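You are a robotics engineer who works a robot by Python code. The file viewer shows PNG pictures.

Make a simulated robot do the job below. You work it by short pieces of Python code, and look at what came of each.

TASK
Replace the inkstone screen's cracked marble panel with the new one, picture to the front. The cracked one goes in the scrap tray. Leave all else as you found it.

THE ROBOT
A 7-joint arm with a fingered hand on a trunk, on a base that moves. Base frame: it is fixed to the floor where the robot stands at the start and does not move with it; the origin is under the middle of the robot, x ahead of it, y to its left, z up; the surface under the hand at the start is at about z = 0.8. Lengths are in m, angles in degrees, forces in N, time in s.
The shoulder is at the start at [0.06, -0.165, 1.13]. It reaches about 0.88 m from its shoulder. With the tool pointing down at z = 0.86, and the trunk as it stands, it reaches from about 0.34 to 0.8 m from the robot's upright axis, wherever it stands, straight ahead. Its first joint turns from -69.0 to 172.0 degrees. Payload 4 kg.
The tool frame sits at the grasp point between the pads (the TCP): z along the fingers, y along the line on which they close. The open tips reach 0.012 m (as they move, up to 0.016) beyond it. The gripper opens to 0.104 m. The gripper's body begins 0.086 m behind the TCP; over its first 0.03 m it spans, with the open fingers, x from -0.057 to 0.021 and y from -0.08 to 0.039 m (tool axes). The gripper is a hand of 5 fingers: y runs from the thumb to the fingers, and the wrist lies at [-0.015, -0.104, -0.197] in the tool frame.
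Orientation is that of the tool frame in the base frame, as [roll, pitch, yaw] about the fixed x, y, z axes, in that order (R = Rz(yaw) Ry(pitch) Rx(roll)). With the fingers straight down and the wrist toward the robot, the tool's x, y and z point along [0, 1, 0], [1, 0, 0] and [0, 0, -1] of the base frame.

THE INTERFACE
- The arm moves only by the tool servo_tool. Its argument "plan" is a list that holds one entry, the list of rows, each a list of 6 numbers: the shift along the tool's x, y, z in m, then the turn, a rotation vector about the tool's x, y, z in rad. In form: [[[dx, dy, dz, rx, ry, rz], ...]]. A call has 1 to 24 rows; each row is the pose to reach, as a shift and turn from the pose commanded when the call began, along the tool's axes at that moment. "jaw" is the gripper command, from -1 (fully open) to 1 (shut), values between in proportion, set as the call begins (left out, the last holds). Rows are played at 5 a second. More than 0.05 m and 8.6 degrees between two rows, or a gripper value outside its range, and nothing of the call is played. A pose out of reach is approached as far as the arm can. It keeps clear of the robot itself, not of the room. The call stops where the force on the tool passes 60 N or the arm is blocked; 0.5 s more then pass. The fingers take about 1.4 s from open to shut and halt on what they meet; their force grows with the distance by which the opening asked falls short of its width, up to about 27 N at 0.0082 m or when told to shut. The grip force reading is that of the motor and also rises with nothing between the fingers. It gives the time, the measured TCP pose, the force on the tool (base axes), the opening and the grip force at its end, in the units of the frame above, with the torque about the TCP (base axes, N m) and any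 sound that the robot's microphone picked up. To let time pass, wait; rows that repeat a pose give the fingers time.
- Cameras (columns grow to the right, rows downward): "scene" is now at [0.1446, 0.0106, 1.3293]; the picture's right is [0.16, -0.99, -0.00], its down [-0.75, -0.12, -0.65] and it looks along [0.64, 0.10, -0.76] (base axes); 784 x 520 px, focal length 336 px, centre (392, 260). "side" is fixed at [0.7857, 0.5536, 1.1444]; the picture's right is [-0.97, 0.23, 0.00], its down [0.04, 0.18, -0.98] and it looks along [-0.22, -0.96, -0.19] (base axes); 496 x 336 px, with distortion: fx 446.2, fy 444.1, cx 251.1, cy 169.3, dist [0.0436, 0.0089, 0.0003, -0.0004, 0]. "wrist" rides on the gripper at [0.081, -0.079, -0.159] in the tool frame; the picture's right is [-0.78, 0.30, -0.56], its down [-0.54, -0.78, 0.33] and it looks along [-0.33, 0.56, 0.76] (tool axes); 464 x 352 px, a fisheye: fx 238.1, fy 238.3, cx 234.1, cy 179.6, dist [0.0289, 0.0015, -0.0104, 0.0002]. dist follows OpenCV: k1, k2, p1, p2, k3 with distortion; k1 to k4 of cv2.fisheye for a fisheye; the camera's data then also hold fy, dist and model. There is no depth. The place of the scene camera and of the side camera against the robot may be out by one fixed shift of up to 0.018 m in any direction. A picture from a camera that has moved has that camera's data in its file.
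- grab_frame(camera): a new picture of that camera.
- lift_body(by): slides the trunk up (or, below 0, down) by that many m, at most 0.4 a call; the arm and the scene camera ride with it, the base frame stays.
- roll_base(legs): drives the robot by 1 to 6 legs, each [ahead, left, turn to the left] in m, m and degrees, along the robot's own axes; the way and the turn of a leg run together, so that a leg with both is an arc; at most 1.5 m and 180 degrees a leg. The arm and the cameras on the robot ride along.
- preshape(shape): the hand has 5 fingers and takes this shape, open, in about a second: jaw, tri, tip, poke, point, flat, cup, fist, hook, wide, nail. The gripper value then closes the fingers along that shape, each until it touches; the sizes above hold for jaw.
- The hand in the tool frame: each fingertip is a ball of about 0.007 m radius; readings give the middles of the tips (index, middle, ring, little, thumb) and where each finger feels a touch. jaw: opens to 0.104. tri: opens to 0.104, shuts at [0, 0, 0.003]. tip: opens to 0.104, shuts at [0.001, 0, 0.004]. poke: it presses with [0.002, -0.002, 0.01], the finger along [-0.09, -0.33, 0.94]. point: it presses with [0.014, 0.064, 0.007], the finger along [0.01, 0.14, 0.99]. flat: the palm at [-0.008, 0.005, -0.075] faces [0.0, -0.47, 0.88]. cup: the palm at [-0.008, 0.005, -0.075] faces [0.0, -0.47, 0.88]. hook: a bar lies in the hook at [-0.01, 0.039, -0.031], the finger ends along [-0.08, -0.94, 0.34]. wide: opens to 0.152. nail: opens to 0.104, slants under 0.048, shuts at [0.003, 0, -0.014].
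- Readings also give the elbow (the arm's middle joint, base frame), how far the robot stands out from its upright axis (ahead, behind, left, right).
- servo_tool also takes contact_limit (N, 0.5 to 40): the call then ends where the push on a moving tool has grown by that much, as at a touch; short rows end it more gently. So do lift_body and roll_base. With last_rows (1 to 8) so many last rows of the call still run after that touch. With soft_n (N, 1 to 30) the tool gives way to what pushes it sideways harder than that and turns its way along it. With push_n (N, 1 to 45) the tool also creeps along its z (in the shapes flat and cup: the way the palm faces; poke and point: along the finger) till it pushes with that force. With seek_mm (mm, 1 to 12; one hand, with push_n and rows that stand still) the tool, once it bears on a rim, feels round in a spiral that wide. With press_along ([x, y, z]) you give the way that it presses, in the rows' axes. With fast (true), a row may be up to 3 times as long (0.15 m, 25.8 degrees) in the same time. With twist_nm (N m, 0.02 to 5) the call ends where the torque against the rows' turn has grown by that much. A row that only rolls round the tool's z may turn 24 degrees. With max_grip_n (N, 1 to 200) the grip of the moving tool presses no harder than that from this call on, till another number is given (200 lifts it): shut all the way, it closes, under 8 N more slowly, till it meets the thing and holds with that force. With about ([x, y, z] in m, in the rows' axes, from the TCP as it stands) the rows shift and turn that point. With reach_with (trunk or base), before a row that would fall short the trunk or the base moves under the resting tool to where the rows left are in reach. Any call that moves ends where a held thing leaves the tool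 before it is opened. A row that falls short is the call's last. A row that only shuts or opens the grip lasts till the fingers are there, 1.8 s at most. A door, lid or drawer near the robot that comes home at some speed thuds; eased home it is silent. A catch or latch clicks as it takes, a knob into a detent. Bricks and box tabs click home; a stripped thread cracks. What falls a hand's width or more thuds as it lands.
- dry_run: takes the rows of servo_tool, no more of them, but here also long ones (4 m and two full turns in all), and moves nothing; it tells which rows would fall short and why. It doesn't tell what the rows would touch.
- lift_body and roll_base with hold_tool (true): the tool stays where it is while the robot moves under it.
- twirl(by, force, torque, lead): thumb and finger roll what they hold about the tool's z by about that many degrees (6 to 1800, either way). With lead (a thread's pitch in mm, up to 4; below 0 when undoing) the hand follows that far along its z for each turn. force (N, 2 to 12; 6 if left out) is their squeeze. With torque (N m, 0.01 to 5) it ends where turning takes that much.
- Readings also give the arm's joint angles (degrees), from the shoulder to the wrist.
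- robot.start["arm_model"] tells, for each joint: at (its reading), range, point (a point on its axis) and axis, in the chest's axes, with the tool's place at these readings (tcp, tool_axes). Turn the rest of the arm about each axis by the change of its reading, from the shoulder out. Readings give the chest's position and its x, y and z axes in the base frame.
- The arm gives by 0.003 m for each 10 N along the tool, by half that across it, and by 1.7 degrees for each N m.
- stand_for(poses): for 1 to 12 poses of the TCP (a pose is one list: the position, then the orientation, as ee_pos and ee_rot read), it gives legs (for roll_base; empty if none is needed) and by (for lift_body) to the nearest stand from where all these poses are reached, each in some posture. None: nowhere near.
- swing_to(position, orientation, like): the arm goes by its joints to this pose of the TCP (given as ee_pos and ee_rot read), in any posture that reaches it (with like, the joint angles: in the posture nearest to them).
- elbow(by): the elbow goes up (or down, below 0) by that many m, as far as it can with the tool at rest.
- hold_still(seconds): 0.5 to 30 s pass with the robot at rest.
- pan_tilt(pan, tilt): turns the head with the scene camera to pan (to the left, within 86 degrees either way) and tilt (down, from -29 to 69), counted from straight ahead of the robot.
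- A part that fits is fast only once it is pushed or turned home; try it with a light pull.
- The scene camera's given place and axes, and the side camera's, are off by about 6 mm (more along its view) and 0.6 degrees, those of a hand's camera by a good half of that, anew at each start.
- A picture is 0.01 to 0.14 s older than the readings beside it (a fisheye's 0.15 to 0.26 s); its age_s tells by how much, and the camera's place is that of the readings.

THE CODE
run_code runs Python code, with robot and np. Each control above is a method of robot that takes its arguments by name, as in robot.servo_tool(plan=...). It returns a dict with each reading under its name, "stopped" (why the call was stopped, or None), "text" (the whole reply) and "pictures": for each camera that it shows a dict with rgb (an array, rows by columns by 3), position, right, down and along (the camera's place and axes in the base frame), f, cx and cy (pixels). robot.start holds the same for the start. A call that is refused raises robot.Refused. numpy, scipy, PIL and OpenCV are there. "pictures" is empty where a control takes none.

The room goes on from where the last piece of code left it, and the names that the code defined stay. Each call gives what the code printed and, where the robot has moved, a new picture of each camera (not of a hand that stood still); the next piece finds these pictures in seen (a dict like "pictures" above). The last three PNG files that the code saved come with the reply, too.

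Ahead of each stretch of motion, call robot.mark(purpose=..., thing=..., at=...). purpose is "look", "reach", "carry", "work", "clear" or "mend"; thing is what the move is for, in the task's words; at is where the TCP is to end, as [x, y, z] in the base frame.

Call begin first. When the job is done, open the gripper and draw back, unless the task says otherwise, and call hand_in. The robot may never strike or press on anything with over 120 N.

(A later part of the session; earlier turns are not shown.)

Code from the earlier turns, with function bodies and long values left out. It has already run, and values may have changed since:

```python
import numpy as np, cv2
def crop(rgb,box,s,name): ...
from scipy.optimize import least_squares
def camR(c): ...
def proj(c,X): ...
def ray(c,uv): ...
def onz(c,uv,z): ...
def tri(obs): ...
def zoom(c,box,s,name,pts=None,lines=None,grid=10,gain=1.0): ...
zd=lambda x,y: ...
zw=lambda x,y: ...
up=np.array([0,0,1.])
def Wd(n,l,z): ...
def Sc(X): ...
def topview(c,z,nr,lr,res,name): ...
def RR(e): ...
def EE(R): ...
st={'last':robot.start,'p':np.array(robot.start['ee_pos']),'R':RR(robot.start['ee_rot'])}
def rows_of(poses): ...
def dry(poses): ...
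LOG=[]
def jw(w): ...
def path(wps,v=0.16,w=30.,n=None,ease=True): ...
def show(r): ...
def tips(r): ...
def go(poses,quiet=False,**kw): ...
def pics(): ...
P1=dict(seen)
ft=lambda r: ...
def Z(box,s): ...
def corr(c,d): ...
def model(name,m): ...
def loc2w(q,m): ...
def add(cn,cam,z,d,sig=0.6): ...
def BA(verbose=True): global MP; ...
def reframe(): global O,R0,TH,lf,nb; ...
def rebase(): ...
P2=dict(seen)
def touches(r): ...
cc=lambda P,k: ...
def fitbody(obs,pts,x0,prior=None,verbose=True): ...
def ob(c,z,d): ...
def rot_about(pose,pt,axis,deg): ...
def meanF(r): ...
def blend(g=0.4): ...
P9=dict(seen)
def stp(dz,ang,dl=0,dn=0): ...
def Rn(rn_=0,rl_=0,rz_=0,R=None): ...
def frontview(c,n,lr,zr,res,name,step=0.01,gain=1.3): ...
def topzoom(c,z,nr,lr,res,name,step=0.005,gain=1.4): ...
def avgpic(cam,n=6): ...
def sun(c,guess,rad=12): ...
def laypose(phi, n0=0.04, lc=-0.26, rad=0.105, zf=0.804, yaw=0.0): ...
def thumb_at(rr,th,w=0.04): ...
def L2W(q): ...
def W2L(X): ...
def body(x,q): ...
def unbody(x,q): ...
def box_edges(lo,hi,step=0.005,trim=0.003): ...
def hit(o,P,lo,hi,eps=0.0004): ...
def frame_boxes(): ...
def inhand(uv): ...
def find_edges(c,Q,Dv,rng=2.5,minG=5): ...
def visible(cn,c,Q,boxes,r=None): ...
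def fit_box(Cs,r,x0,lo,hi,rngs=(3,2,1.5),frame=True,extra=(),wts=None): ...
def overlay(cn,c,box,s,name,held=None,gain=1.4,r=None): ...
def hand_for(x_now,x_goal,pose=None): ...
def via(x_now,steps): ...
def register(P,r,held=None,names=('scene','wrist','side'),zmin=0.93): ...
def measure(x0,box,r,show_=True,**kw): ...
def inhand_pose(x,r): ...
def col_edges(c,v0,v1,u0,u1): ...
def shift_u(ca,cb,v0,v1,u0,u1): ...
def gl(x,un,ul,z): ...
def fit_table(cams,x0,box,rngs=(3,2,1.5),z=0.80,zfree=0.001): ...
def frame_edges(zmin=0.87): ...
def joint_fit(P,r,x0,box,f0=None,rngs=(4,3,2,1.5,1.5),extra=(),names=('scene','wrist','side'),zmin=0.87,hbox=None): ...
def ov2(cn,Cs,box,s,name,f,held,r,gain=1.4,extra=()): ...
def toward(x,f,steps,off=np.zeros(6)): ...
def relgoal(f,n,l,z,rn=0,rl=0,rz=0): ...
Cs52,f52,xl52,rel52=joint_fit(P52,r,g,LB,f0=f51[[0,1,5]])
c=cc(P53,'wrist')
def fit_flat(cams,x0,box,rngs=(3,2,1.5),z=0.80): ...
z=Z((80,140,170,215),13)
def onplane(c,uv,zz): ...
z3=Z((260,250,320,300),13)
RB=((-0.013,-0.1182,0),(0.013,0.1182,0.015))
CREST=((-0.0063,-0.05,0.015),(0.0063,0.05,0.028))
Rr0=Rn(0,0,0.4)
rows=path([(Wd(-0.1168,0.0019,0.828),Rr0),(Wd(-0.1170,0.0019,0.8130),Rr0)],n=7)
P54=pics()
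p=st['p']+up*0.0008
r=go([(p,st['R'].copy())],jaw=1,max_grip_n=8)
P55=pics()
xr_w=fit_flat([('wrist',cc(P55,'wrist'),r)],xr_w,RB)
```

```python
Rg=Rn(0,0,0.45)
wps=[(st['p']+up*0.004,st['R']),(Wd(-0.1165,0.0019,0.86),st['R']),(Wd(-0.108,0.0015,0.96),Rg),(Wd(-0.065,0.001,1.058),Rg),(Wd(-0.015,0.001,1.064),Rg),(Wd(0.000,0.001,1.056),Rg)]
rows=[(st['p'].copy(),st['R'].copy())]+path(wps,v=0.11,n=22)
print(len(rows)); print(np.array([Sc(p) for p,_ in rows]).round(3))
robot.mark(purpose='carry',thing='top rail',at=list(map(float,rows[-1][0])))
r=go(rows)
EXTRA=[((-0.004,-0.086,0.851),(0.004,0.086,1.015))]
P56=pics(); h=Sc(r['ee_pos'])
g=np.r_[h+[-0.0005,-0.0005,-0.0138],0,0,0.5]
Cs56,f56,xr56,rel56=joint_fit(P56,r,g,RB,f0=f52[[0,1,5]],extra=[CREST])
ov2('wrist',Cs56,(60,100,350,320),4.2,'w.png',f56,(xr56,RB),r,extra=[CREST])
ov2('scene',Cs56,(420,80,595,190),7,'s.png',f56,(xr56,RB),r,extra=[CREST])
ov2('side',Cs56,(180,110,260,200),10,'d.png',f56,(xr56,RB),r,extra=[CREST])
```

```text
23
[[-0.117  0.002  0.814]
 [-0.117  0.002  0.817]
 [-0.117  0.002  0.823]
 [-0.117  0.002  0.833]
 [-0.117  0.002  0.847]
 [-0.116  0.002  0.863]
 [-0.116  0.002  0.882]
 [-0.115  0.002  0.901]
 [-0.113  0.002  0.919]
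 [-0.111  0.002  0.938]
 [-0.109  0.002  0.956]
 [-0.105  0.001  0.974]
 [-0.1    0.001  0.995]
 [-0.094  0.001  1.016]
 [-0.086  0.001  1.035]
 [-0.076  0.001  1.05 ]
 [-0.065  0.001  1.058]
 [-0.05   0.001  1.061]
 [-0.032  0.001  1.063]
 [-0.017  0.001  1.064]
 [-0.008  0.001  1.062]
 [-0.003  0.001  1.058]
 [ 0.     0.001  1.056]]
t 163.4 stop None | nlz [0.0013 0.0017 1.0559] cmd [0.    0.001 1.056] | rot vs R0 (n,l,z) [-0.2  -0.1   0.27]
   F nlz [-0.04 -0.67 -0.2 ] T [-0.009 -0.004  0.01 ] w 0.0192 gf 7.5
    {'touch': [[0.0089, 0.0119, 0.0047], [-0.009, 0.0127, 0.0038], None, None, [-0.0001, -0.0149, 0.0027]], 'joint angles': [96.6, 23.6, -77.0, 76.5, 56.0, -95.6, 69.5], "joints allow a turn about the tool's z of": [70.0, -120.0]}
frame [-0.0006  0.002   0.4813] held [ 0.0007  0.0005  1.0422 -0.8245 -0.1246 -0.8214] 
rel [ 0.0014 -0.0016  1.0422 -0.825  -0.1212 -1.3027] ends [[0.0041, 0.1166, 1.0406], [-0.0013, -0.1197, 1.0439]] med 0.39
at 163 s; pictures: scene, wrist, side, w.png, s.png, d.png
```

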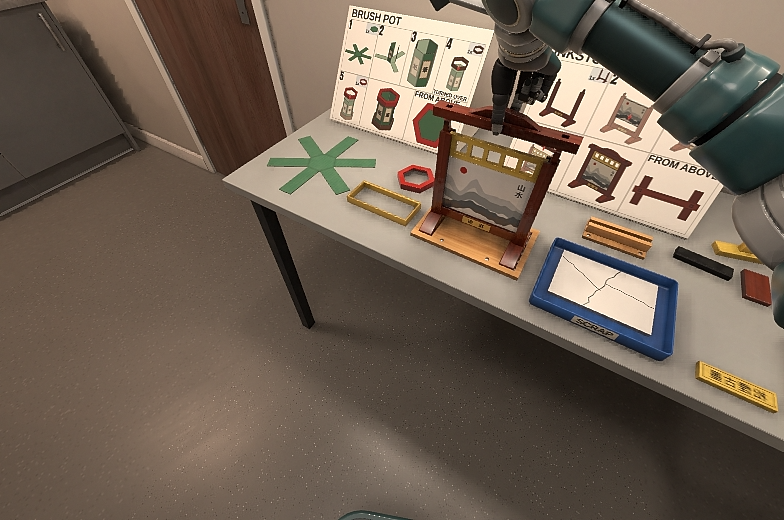

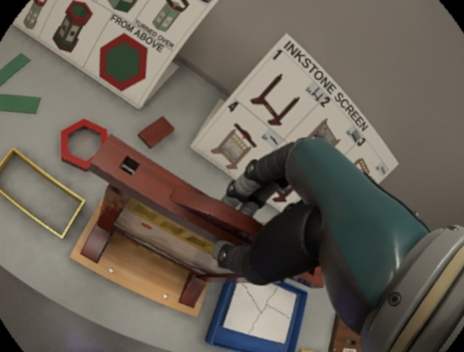

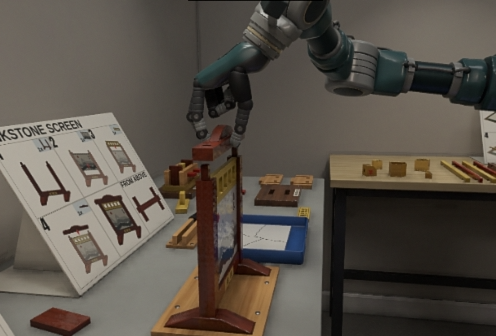

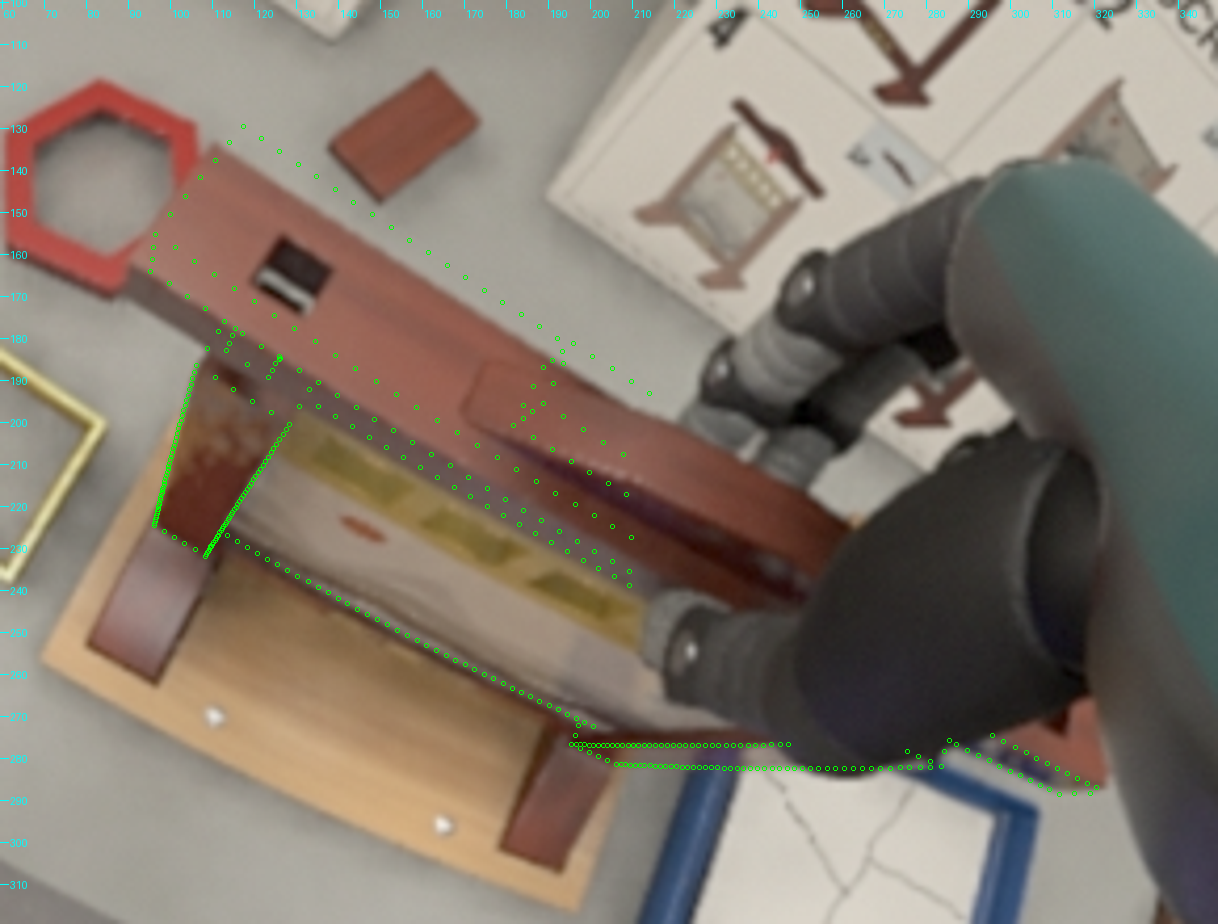

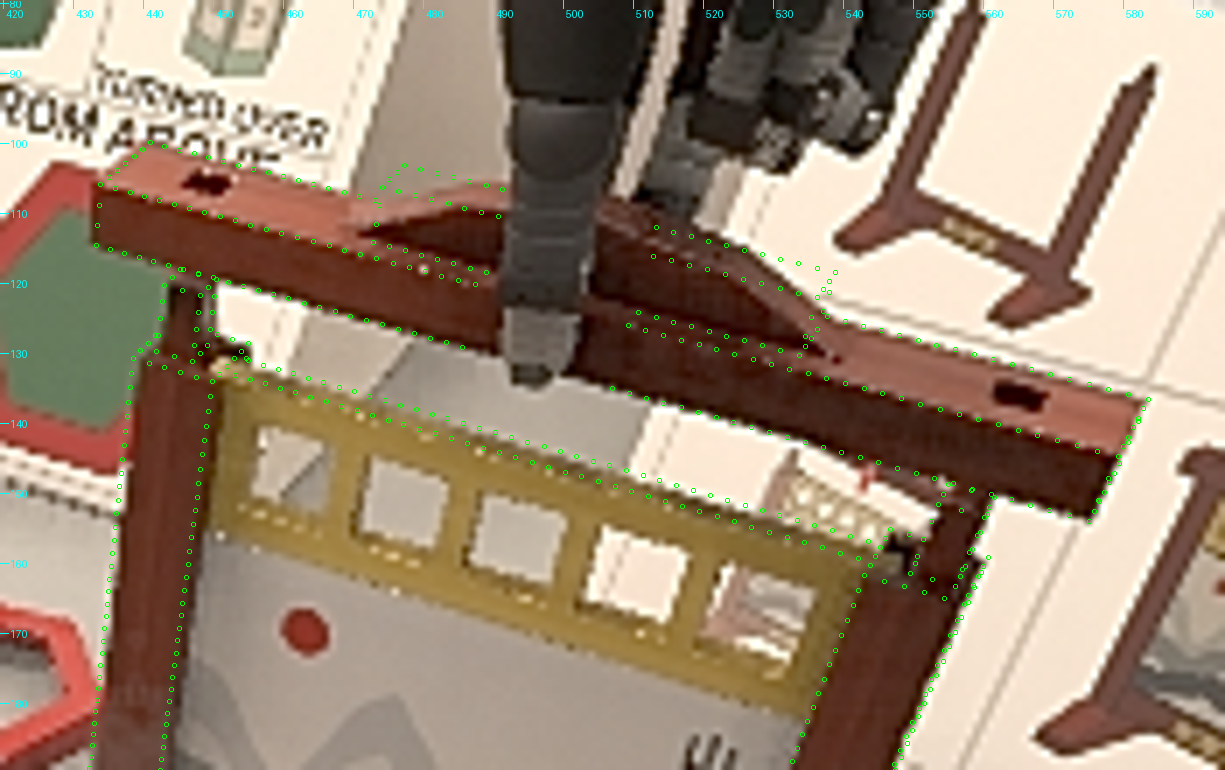

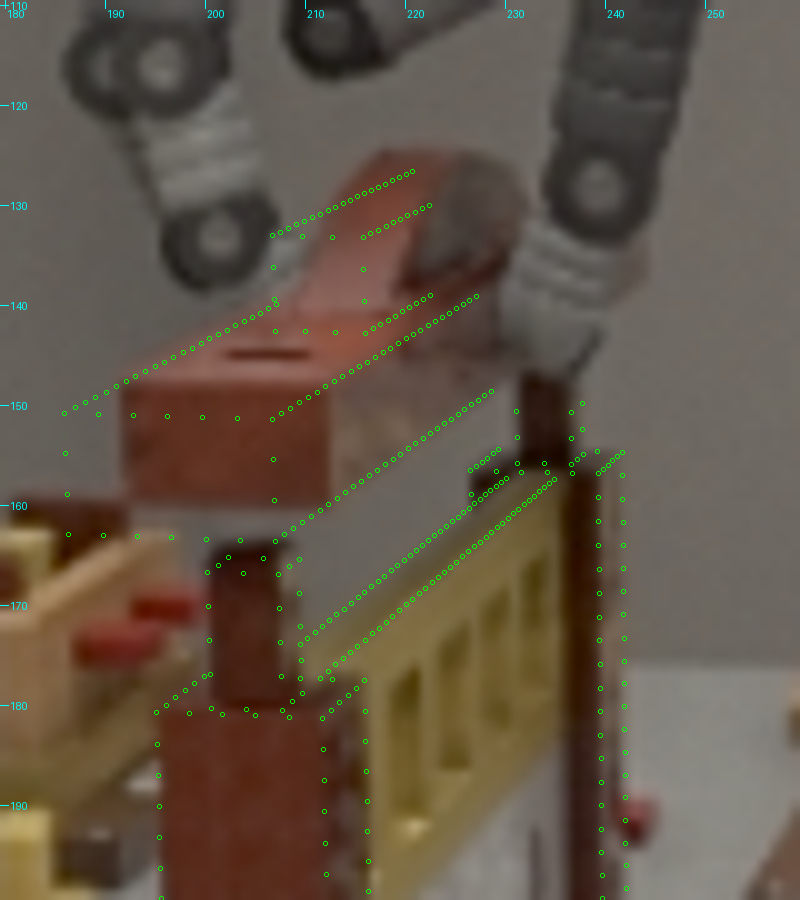

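```python
def rail_pts():
    (a,b,c0),(d,e,f_)=RB
    return {'FL':(a,e,f_),'BL':(d,e,f_),'FR':(a,b,f_),'BR':(d,b,f_),'FLb':(a,e,0),'BLb':(d,e,0),'FRb':(a,b,0),'BRb':(d,b,0)}
obs=ob(Cs56['wrist'],Z((60,100,350,320),4.2),{'BL':(215,143),'FL':(128,265)})+ob(Cs56['side'],Z((180,110,260,200),10),{'BL':(122,382),'FL':(330,385),'BLb':(124,503),'FLb':(331,505)})+ob(Cs56['scene'],Z((420,80,595,190),7),{'FL':(90,182),'FLb':(92,247),'BR':(1143,402),'FR':(1113,452),'FRb':(1093,518)})
g,_=fitbody(obs,rail_pts(),g)
Cs56,f56,xr56,rel56=joint_fit(P56,r,g,RB,f0=f52[[0,1,5]],extra=[CREST],rngs=(2,1.5,1.5))
ov2('wrist',Cs56,(60,100,350,320),4.2,'w.png',f56,(xr56,RB),r,extra=[CREST])
ov2('scene',Cs56,(420,80,595,190),7,'s.png',f56,(xr56,RB),r,extra=[CREST])
ov2('side',Cs56,(180,110,260,200),10,'d.png',f56,(xr56,RB),r,extra=[CREST])
```

```text
pose [-0.0004  0.0014  1.0431  0.7622 -0.7758  2.4085] sd [0.002  0.0003 0.0011 0.534  0.9884 0.9816]
[[0.2, -0.2], [0.6, -0.6], [0.2, -0.0], [0.7, 0.3], [0.2, 0.1], [0.7, 0.6], [-0.3, 0.1], [-1.4, -0.5], [-0.0, -0.8], [0.9, 0.6], [-0.5, 0.2]]
frame [-0.0006  0.002   0.4933] held [-0.0027  0.0006  1.0444  0.2201  0.4988  1.2717] 
rel [-0.0022 -0.0014  1.0444  0.2223  0.4979  0.7783] ends [[-0.0038, 0.1168, 1.0448], [-0.0006, -0.1195, 1.0439]] med 0.33
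at 163 s; pictures: w.png, s.png, d.png
```

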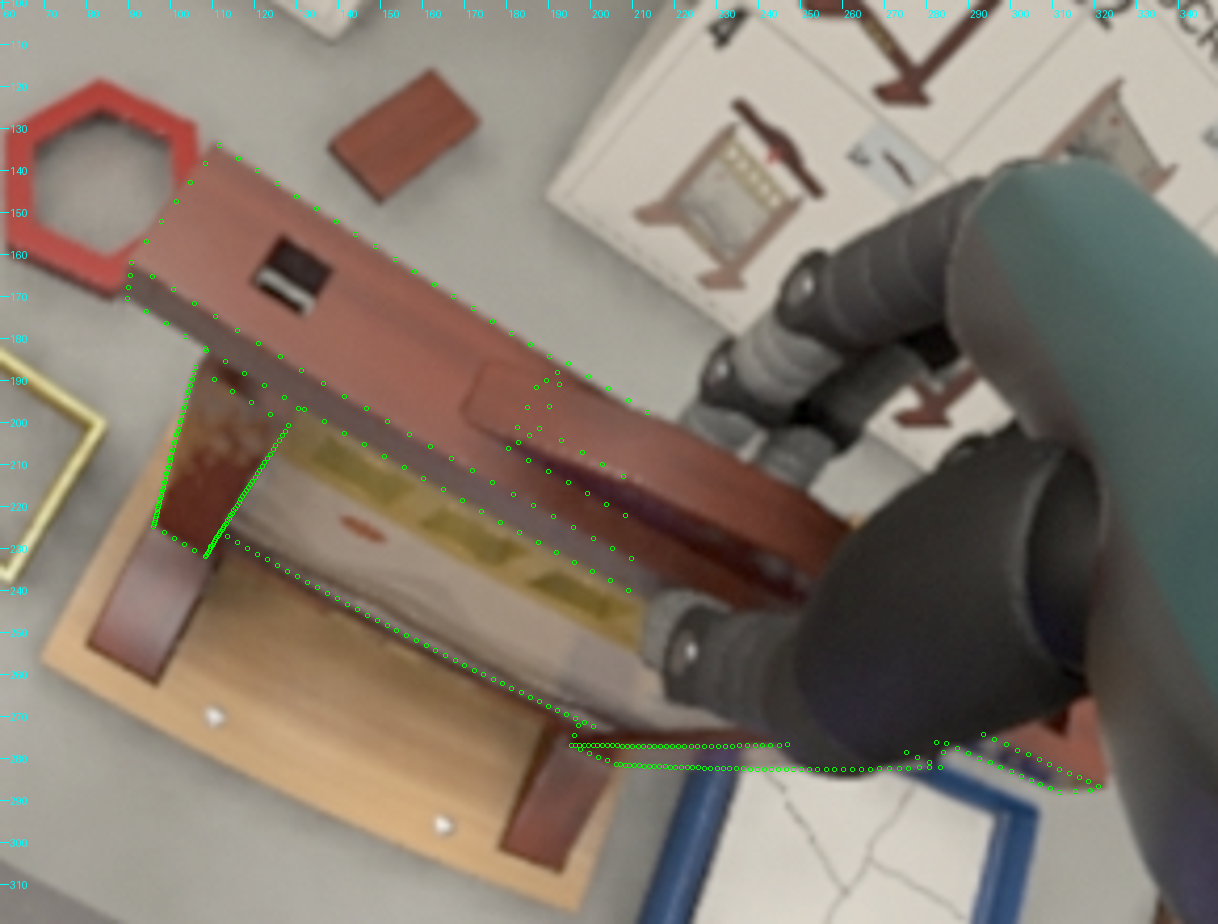

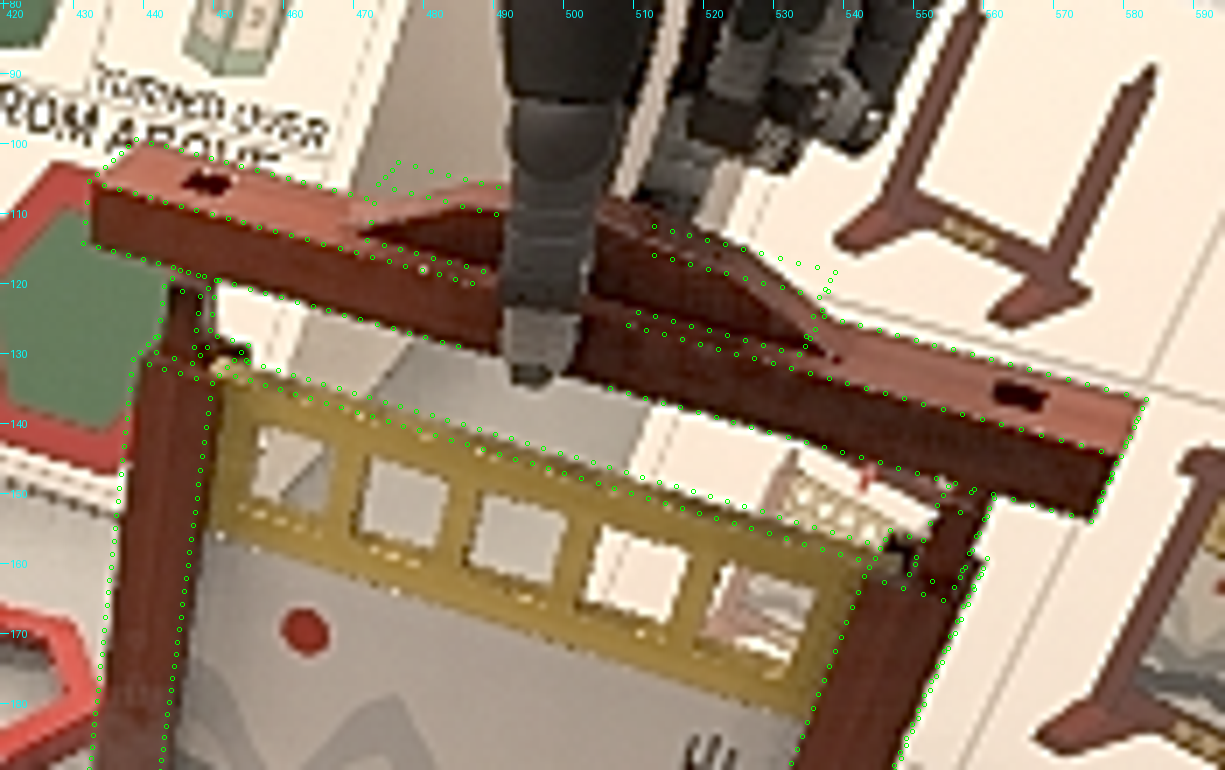

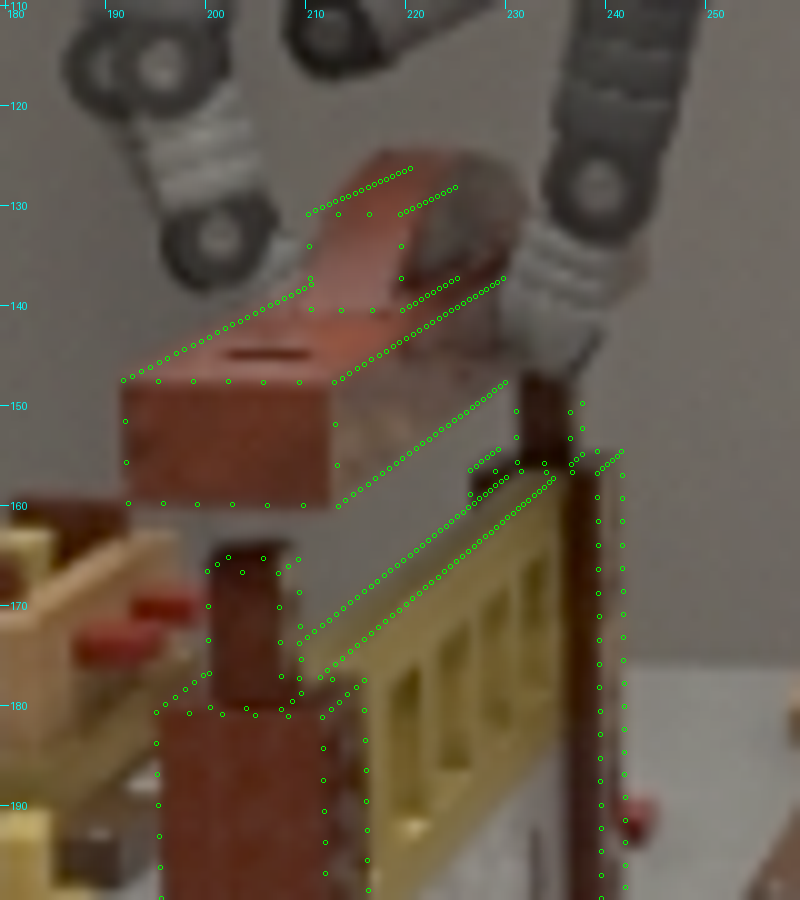

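```python
import re
names=[k for k in list(globals()) if re.fullmatch(r'P\d+[a-z]?',k) and isinstance(globals()[k],dict) and 'wrist' in globals()[k]]
for k in sorted(names,key=lambda s:int(re.findall(r'\d+',s)[0]))[:18]:
    w=globals()[k]['wrist']; Rw=np.array([w['right'],w['down'],w['along']])
    print(k,Sc(np.array(w['position'])).round(4))
for rr in LOG[:16]: print(rr['t'],Sc(rr['ee_pos']).round(4),rr['gripper_width'],rr['gripper_force'])
print(Sc(np.array(P56['wrist']['position'])))
```

```text
P0 [-0.2375 -0.1103  1.2152]
P1 [-0.0846  0.0805  1.2435]
P2 [-0.0806  0.0851  1.1866]
P3 [-0.0806  0.0852  1.2167]
P4 [-0.0795  0.0993  1.2113]
P5 [-0.0828  0.0985  1.207 ]
P6 [-0.081   0.1052  1.202 ]
P7 [-0.0801  0.084   1.2187]
P8 [-0.0801  0.0839  1.2187]
P9 [-0.0752  0.0817  1.1859]
P10 [-0.0778  0.0817  1.2013]
P11 [-0.0782  0.0644  1.2059]
P12 [-0.0776  0.0725  1.2266]
P13 [-0.1837  0.0774  0.9894]
P14 [-0.1916  0.0697  0.9757]
P15 [-0.0781  0.0815  1.2038]
P16 [-0.0777  0.0832  1.1701]
P17 [-0.0795  0.0857  1.2416]
2.4 [-0.0041  0.0034  1.0861] 0.0542 0.0
4.8 [-0.0014  0.0034  1.0286] 0.0542 0.1
6.9 [-0.0018  0.0029  1.0288] 0.0252 20.1
9.1 [-0.0018  0.002   1.0585] 0.0174 20.1
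10.2 [-0.0033  0.0045  1.0571] 0.0155 27.1
12.2 [-0.0004  0.0044  1.059 ] 0.0151 26.9
13.2 [-0.0031  0.0045  1.0555] 0.0146 26.8
15.0 [-0.0029  0.005   1.0555] 0.0146 27.0
16.5 [-0.0005  0.003   1.0561] 0.0435 0.0
17.7 [-0.0012  0.0034  1.0616] 0.0437 0.1
20.3 [0.0021 0.0002 1.027 ] 0.0451 0.0
22.3 [ 0.0028 -0.0001  1.0272] 0.0183 17.9
24.1 [0.0009 0.0001 1.0418] 0.0175 17.9
25.5 [0.0013 0.0003 1.0408] 0.016 27.1
27.5 [ 0.0015 -0.0001  1.0642] 0.0152 27.2
30.8 [-0.1129 -0.0006  0.8262] 0.0155 26.9
[-0.0795  0.0846  1.2125]
at 163 s; pictures: none, as the robot has not moved
```

```python
for nm,PPx,rr in (('P2',P2,LOG[1]),('P9',P9,LOG[10]),('P1',P1,LOG[0])):
    if not all(k in PPx for k in ('scene','wrist','side')): print(nm,PPx.keys()); continue
    Csx,fx,xx,relx=joint_fit(PPx,rr,np.array([-0.0008,0.0015,1.016,0,0,0.4]),RB,f0=[-0.0008,0.0015,0.4],extra=[CREST],rngs=(3,2,1.5,1.5))
    if nm=='P9':
        ov2('wrist',Csx,(60,100,350,320),4.2,'w.png',fx,(xx,RB),rr,extra=[CREST])
        ov2('scene',Csx,(420,90,595,200),7,'s.png',fx,(xx,RB),rr,extra=[CREST])
        ov2('side',Csx,(180,120,260,210),10,'d.png',fx,(xx,RB),rr,extra=[CREST])
```

```text
frame [-0.0007  0.0009  0.4695] held [-0.0008  0.0003  1.0167  0.082   0.6272  0.4684] 
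rel [-0.0001 -0.0005  1.0167  0.0846  0.6268 -0.0011] ends [[-0.0001, 0.1177, 1.0169], [-0.0001, -0.1187, 1.0165]] med 0.29
frame [-0.0007  0.0017  0.4604] held [-0.0007  0.0011  1.0168 -0.0376  0.0524  0.353 ] 
rel [-0.     -0.0007  1.0168 -0.0374  0.0525 -0.1074] ends [[0.0002, 0.1175, 1.0167], [-0.0003, -0.1189, 1.0169]] med 0.29
frame [-0.0002 -0.0008  0.4387] held [-0.0006 -0.0012  1.0166 -0.0804  0.3774  0.2989] 
rel [-0.0004 -0.0003  1.0166 -0.079   0.3777 -0.1398] ends [[-0.0001, 0.1179, 1.0164], [-0.0007, -0.1185, 1.0168]] med 0.32
at 163 s; pictures: w.png, s.png, d.png
```

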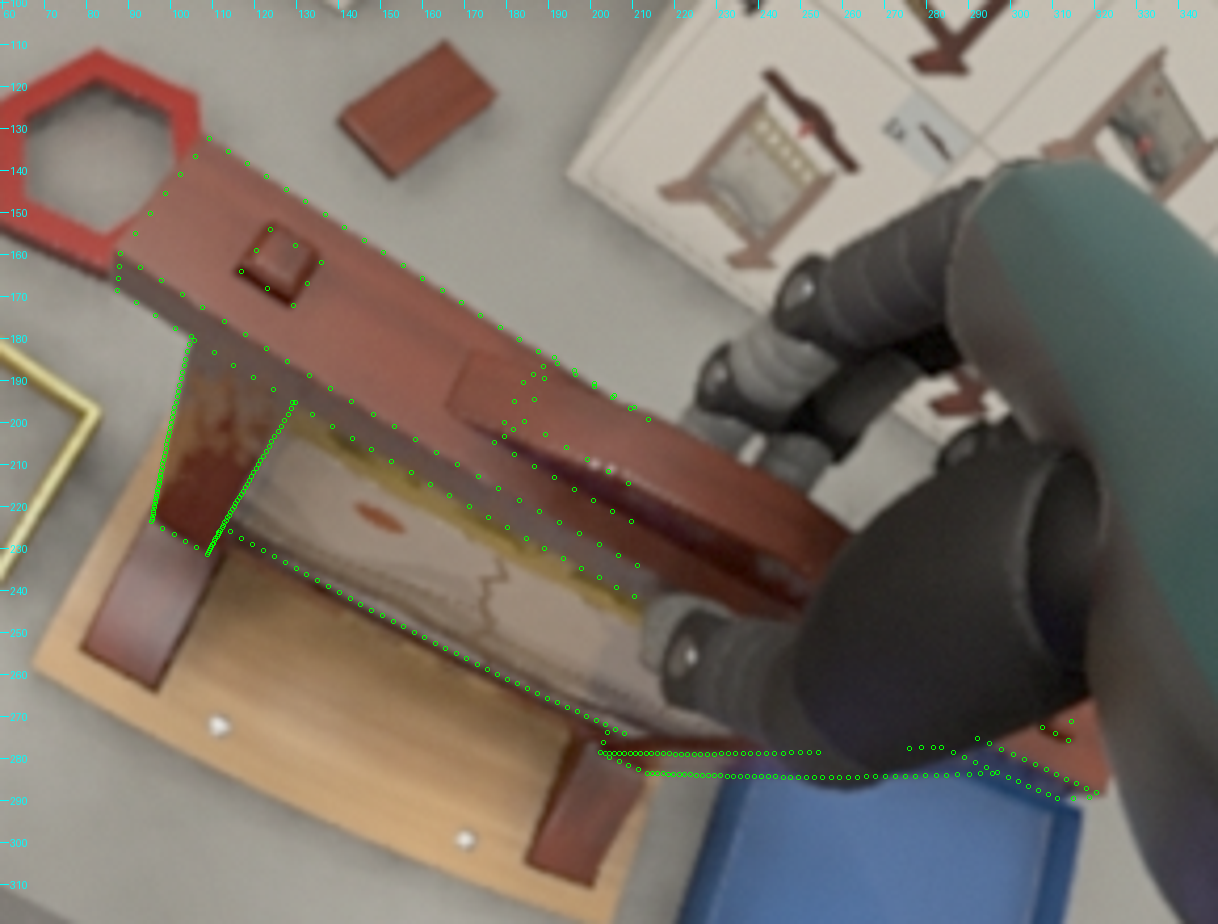

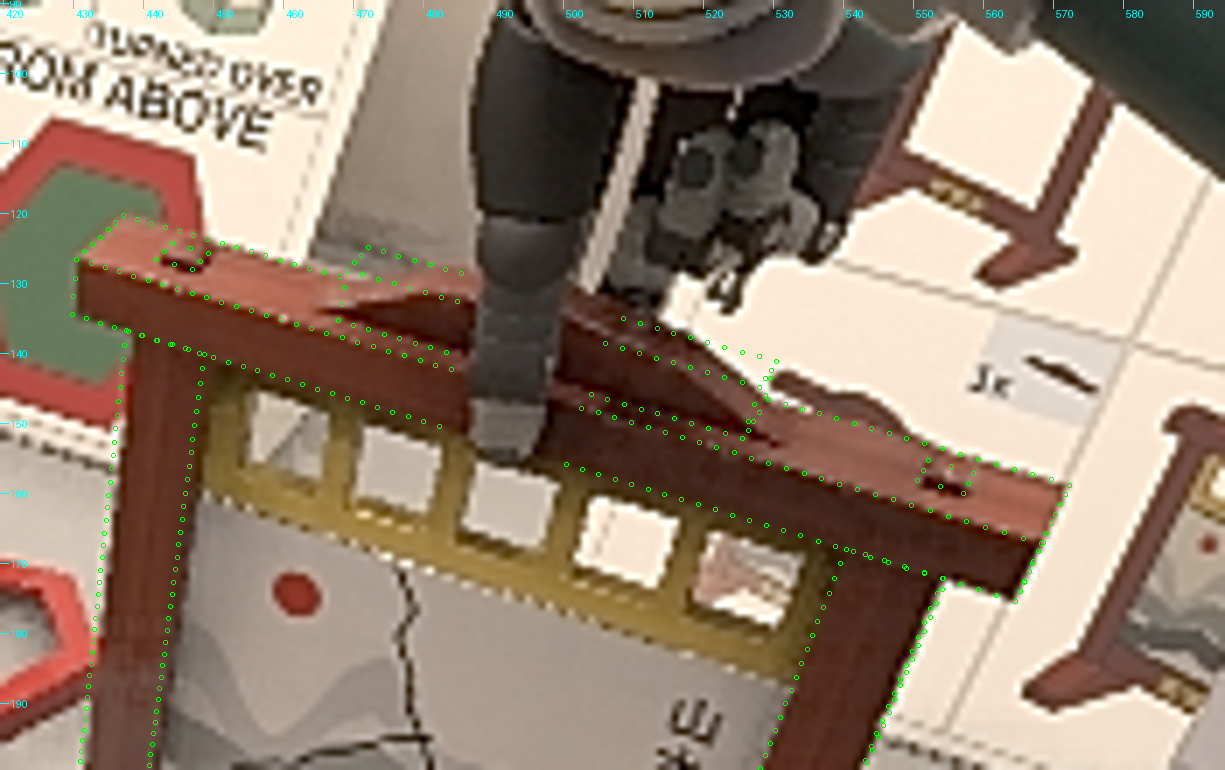

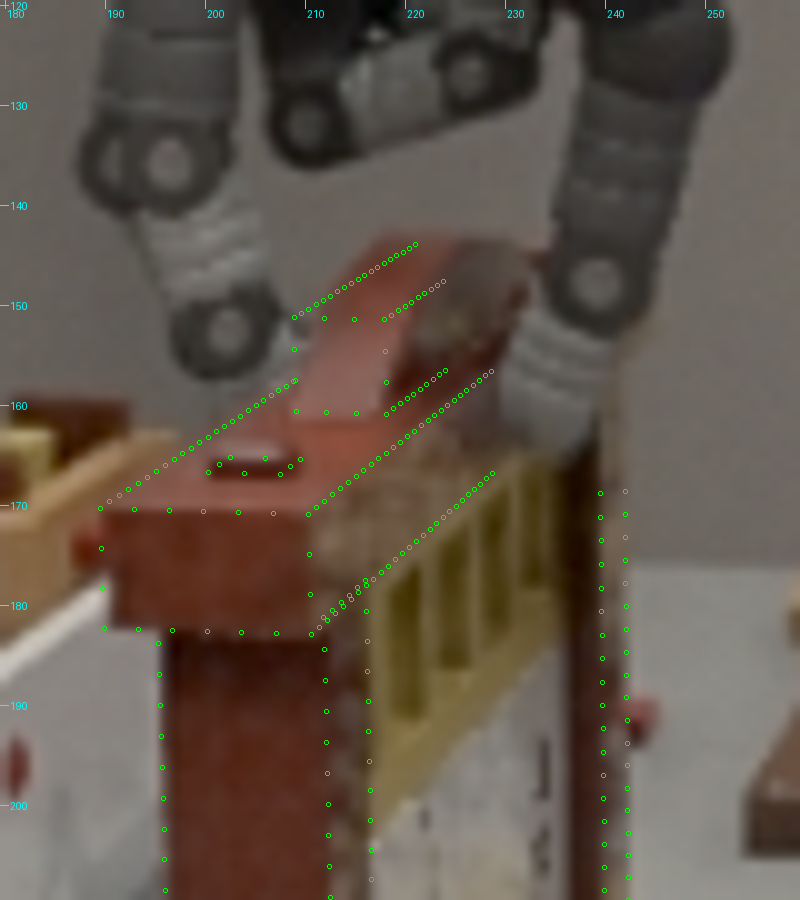

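```python
SEAT=np.array([-0.0001,-0.0005,1.0167,0,0.3,-0.08])
def rail_rows(x,f,rel,steps,off=np.zeros(6)):
    out=[]
    for u,z in steps:
        s=rel*(1-u)+(SEAT+off)*u; s[2]=z; out.append(hand_for(x,relgoal(f,*s)))
    return out
rows=rail_rows(xr56,f56,rel56,[(0.35,1.0435),(0.75,1.0415),(1,1.0395),(1,1.038),(1,1.0375)])
robot.mark(purpose='carry',thing='top rail',at=list(map(float,rows[-1][0])))
r=go(rows,contact_limit=3)
P57=pics()
g=relgoal(f56,*np.r_[SEAT[:2],1.0375,SEAT[3:]])
Cs57,f57,xr57,rel57=joint_fit(P57,r,g,RB,f0=f56[[0,1,5]],extra=[CREST],rngs=(3,2,1.5,1.5))
ov2('wrist',Cs57,(60,100,350,320),4.2,'w.png',f57,(xr57,RB),r)
ov2('scene',Cs57,(420,80,595,190),7,'s.png',f57,(xr57,RB),r)
ov2('side',Cs57,(180,110,260,200),10,'d.png',f57,(xr57,RB),r)
```

```text
t 165.0 stop None | nlz [0.0013 0.0035 1.0476] cmd [0.002  0.0019 1.0491] | rot vs R0 (n,l,z) [-0.5  -0.2  -0.33]
   F nlz [-0.88  0.27 -1.6 ] T [-0.02   0.046 -0.03 ] w 0.0205 gf 7.5
    {'touch': [[0.0073, 0.0125, 0.0044], [-0.0086, 0.0119, 0.0035], None, None, [0.0001, -0.0139, 0.0026]], 'joint angles': [96.1, 23.2, -77.4, 76.3, 55.3, -95.6, 70.3], "joints allow a turn about the tool's z of": [70.0, -120.0]}
frame [-0.0003  0.0008  0.4532] held [-0.0003  0.0008  1.0371  0.3932  0.1233  0.5462] 
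rel [0.     0.     1.0371 0.3937 0.1217 0.0931] ends [[-0.0002, 0.1182, 1.0379], [0.0002, -0.1182, 1.0363]] med 0.31
at 165 s; pictures: scene, wrist, side, w.png, s.png, d.png
```

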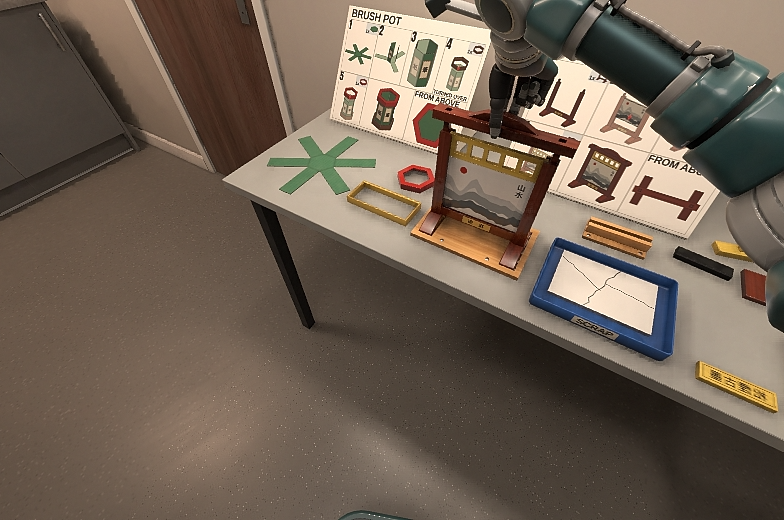

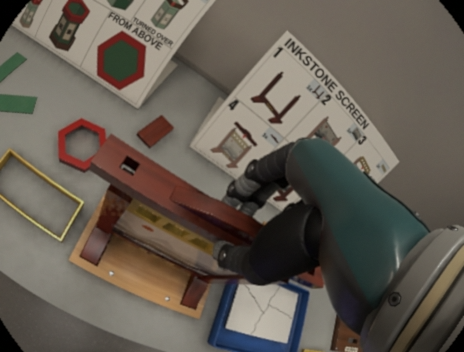

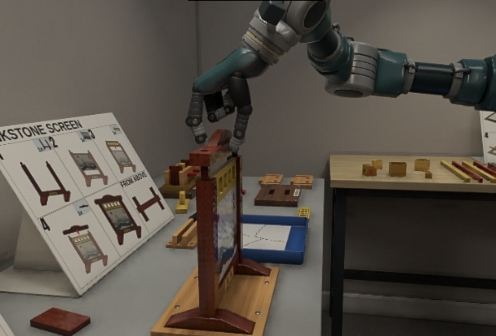

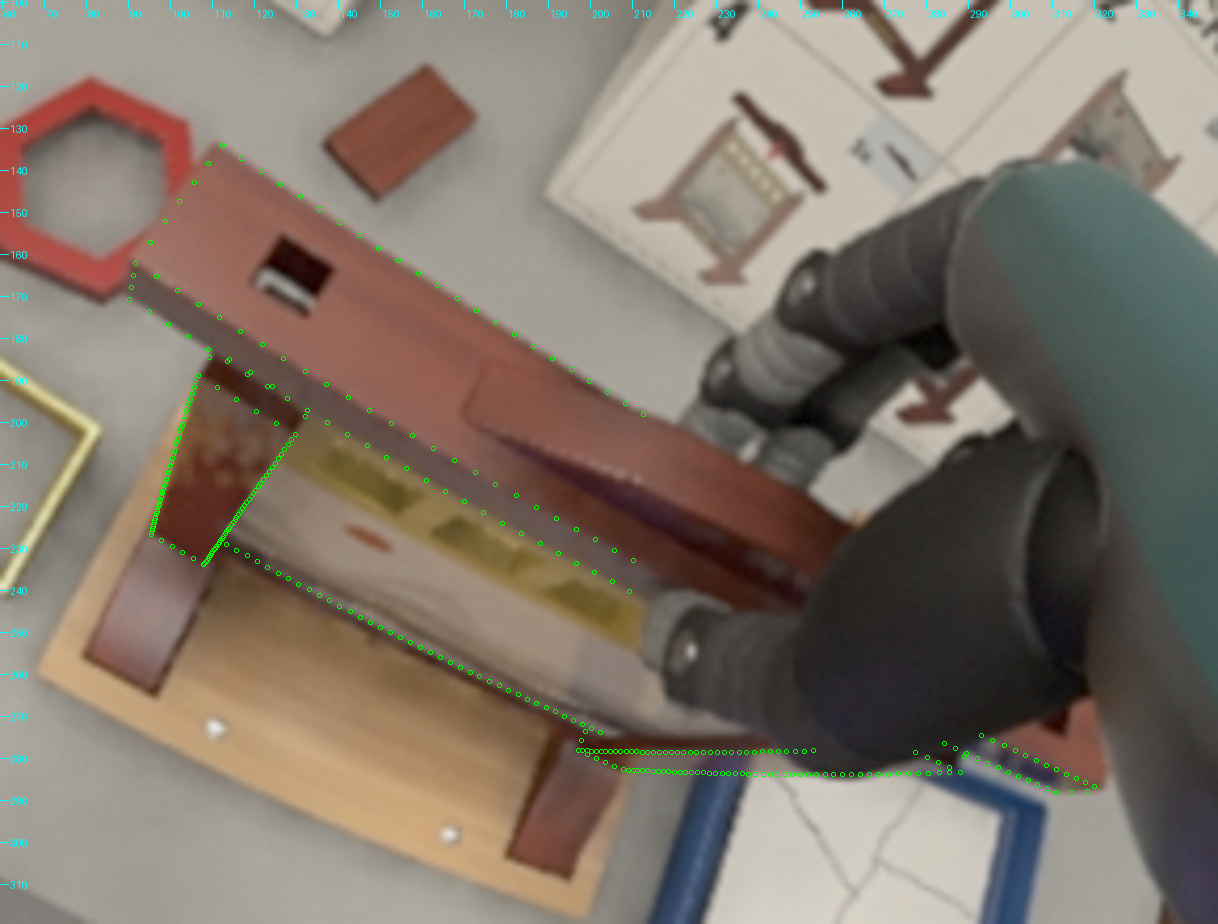

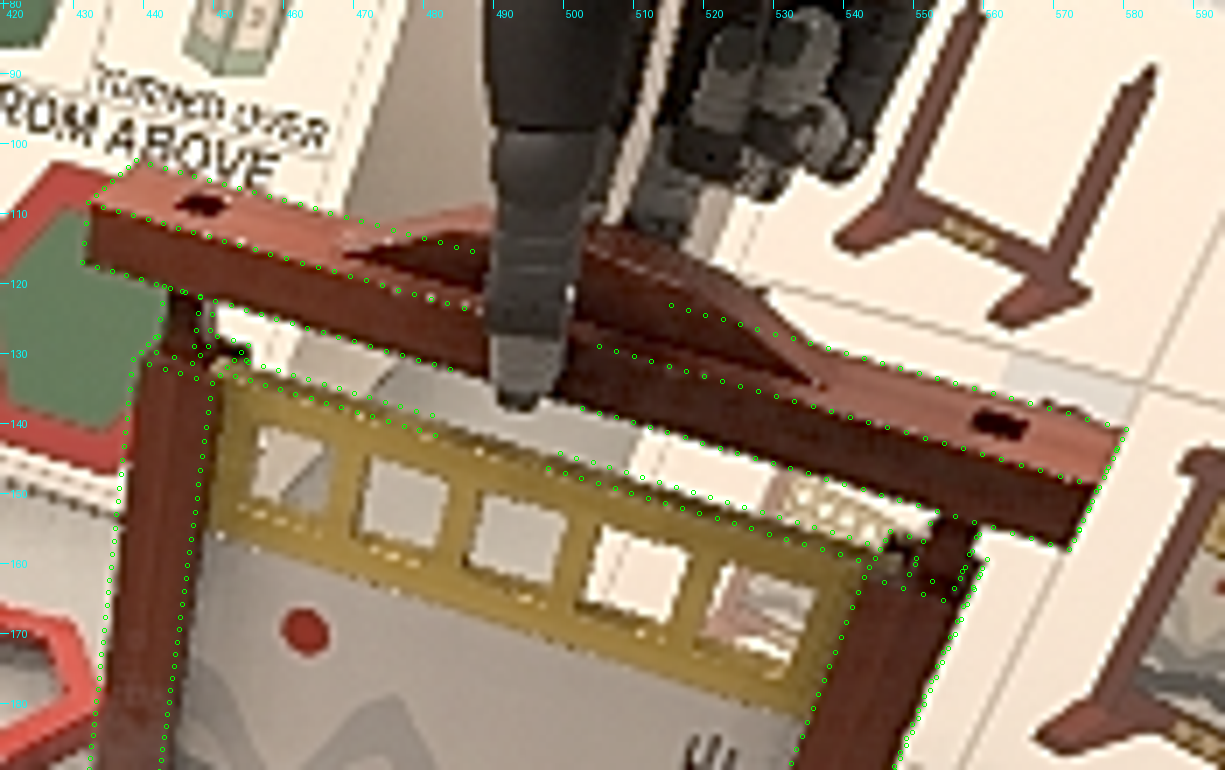

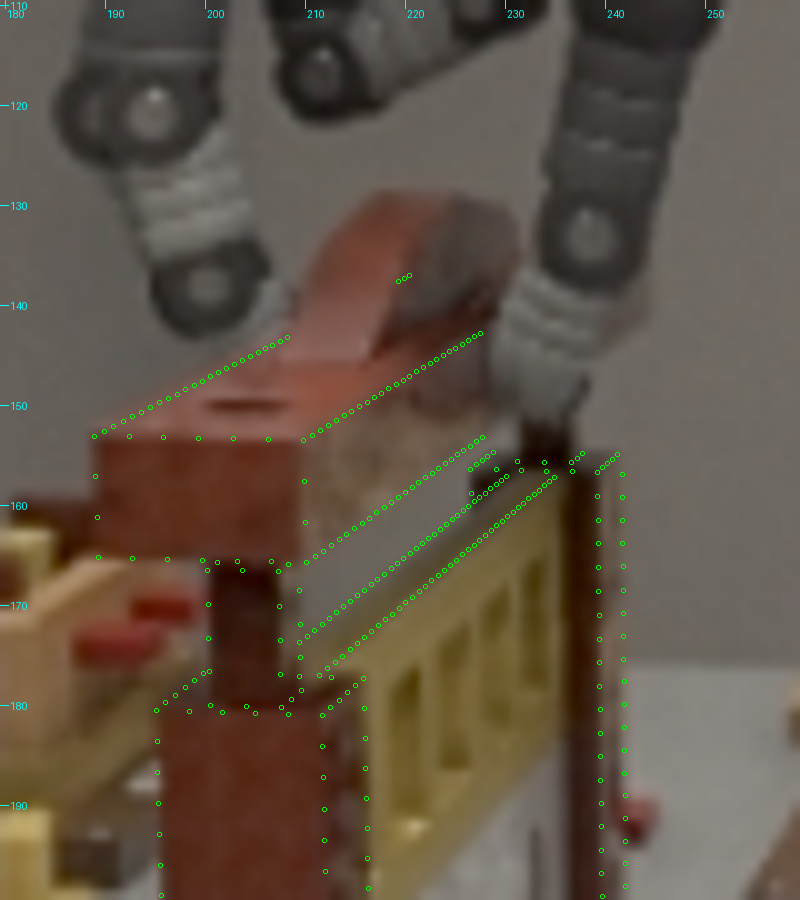

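```python
rows=rail_rows(xr57,f57,rel57,[(0.6,1.0365),(1,1.0353),(1,1.034),(1,1.0327),(1,1.0313),(1,1.030),(1,1.029)])
robot.mark(purpose='carry',thing='top rail',at=list(map(float,rows[-1][0])))
r=go(rows,contact_limit=3)
P58=pics()
g=relgoal(f57,*np.r_[SEAT[:2],1.0371+Sc(st['p'])[2]-1.0491,SEAT[3:]])
Cs58,f58,xr58,rel58=joint_fit(P58,r,g,RB,f0=f57[[0,1,5]],extra=[CREST],rngs=(4,3,2,1.5,1.5))
ov2('wrist',Cs58,(60,100,350,320),4.2,'w.png',f58,(xr58,RB),r)
ov2('scene',Cs58,(420,80,595,190),7,'s.png',f58,(xr58,RB),r)
ov2('side',Cs58,(180,110,260,200),10,'d.png',f58,(xr58,RB),r)
```

```text
t 166.8 stop None | nlz [0.0026 0.0039 1.0413] cmd [0.002  0.0014 1.0411] | rot vs R0 (n,l,z) [-0.5  -0.2  -0.33]
   F nlz [-1.92  0.16 -1.6 ] T [0.018 0.008 0.03 ] w 0.0205 gf 8.5
    {'touch': [[0.0082, 0.0119, 0.0049], [-0.0091, 0.0114, 0.003], None, None, [-0.0001, -0.0137, 0.0031]], 'joint angles': [95.2, 23.5, -77.6, 76.7, 54.8, -95.0, 70.6], "joints allow a turn about the tool's z of": [70.0, -120.0]}
frame [-0.0004  0.0009  0.4337] held [ 0.0014  0.0003  1.0245  2.4113  0.9569 -0.1354] 
rel [ 0.0018 -0.0005  1.0245  2.4149  0.9477 -0.5691] ends [[0.003, 0.1176, 1.0295], [0.0006, -0.1186, 1.0195]] med 0.36
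at 167 s; pictures: scene, wrist, side, w.png, s.png, d.png
```

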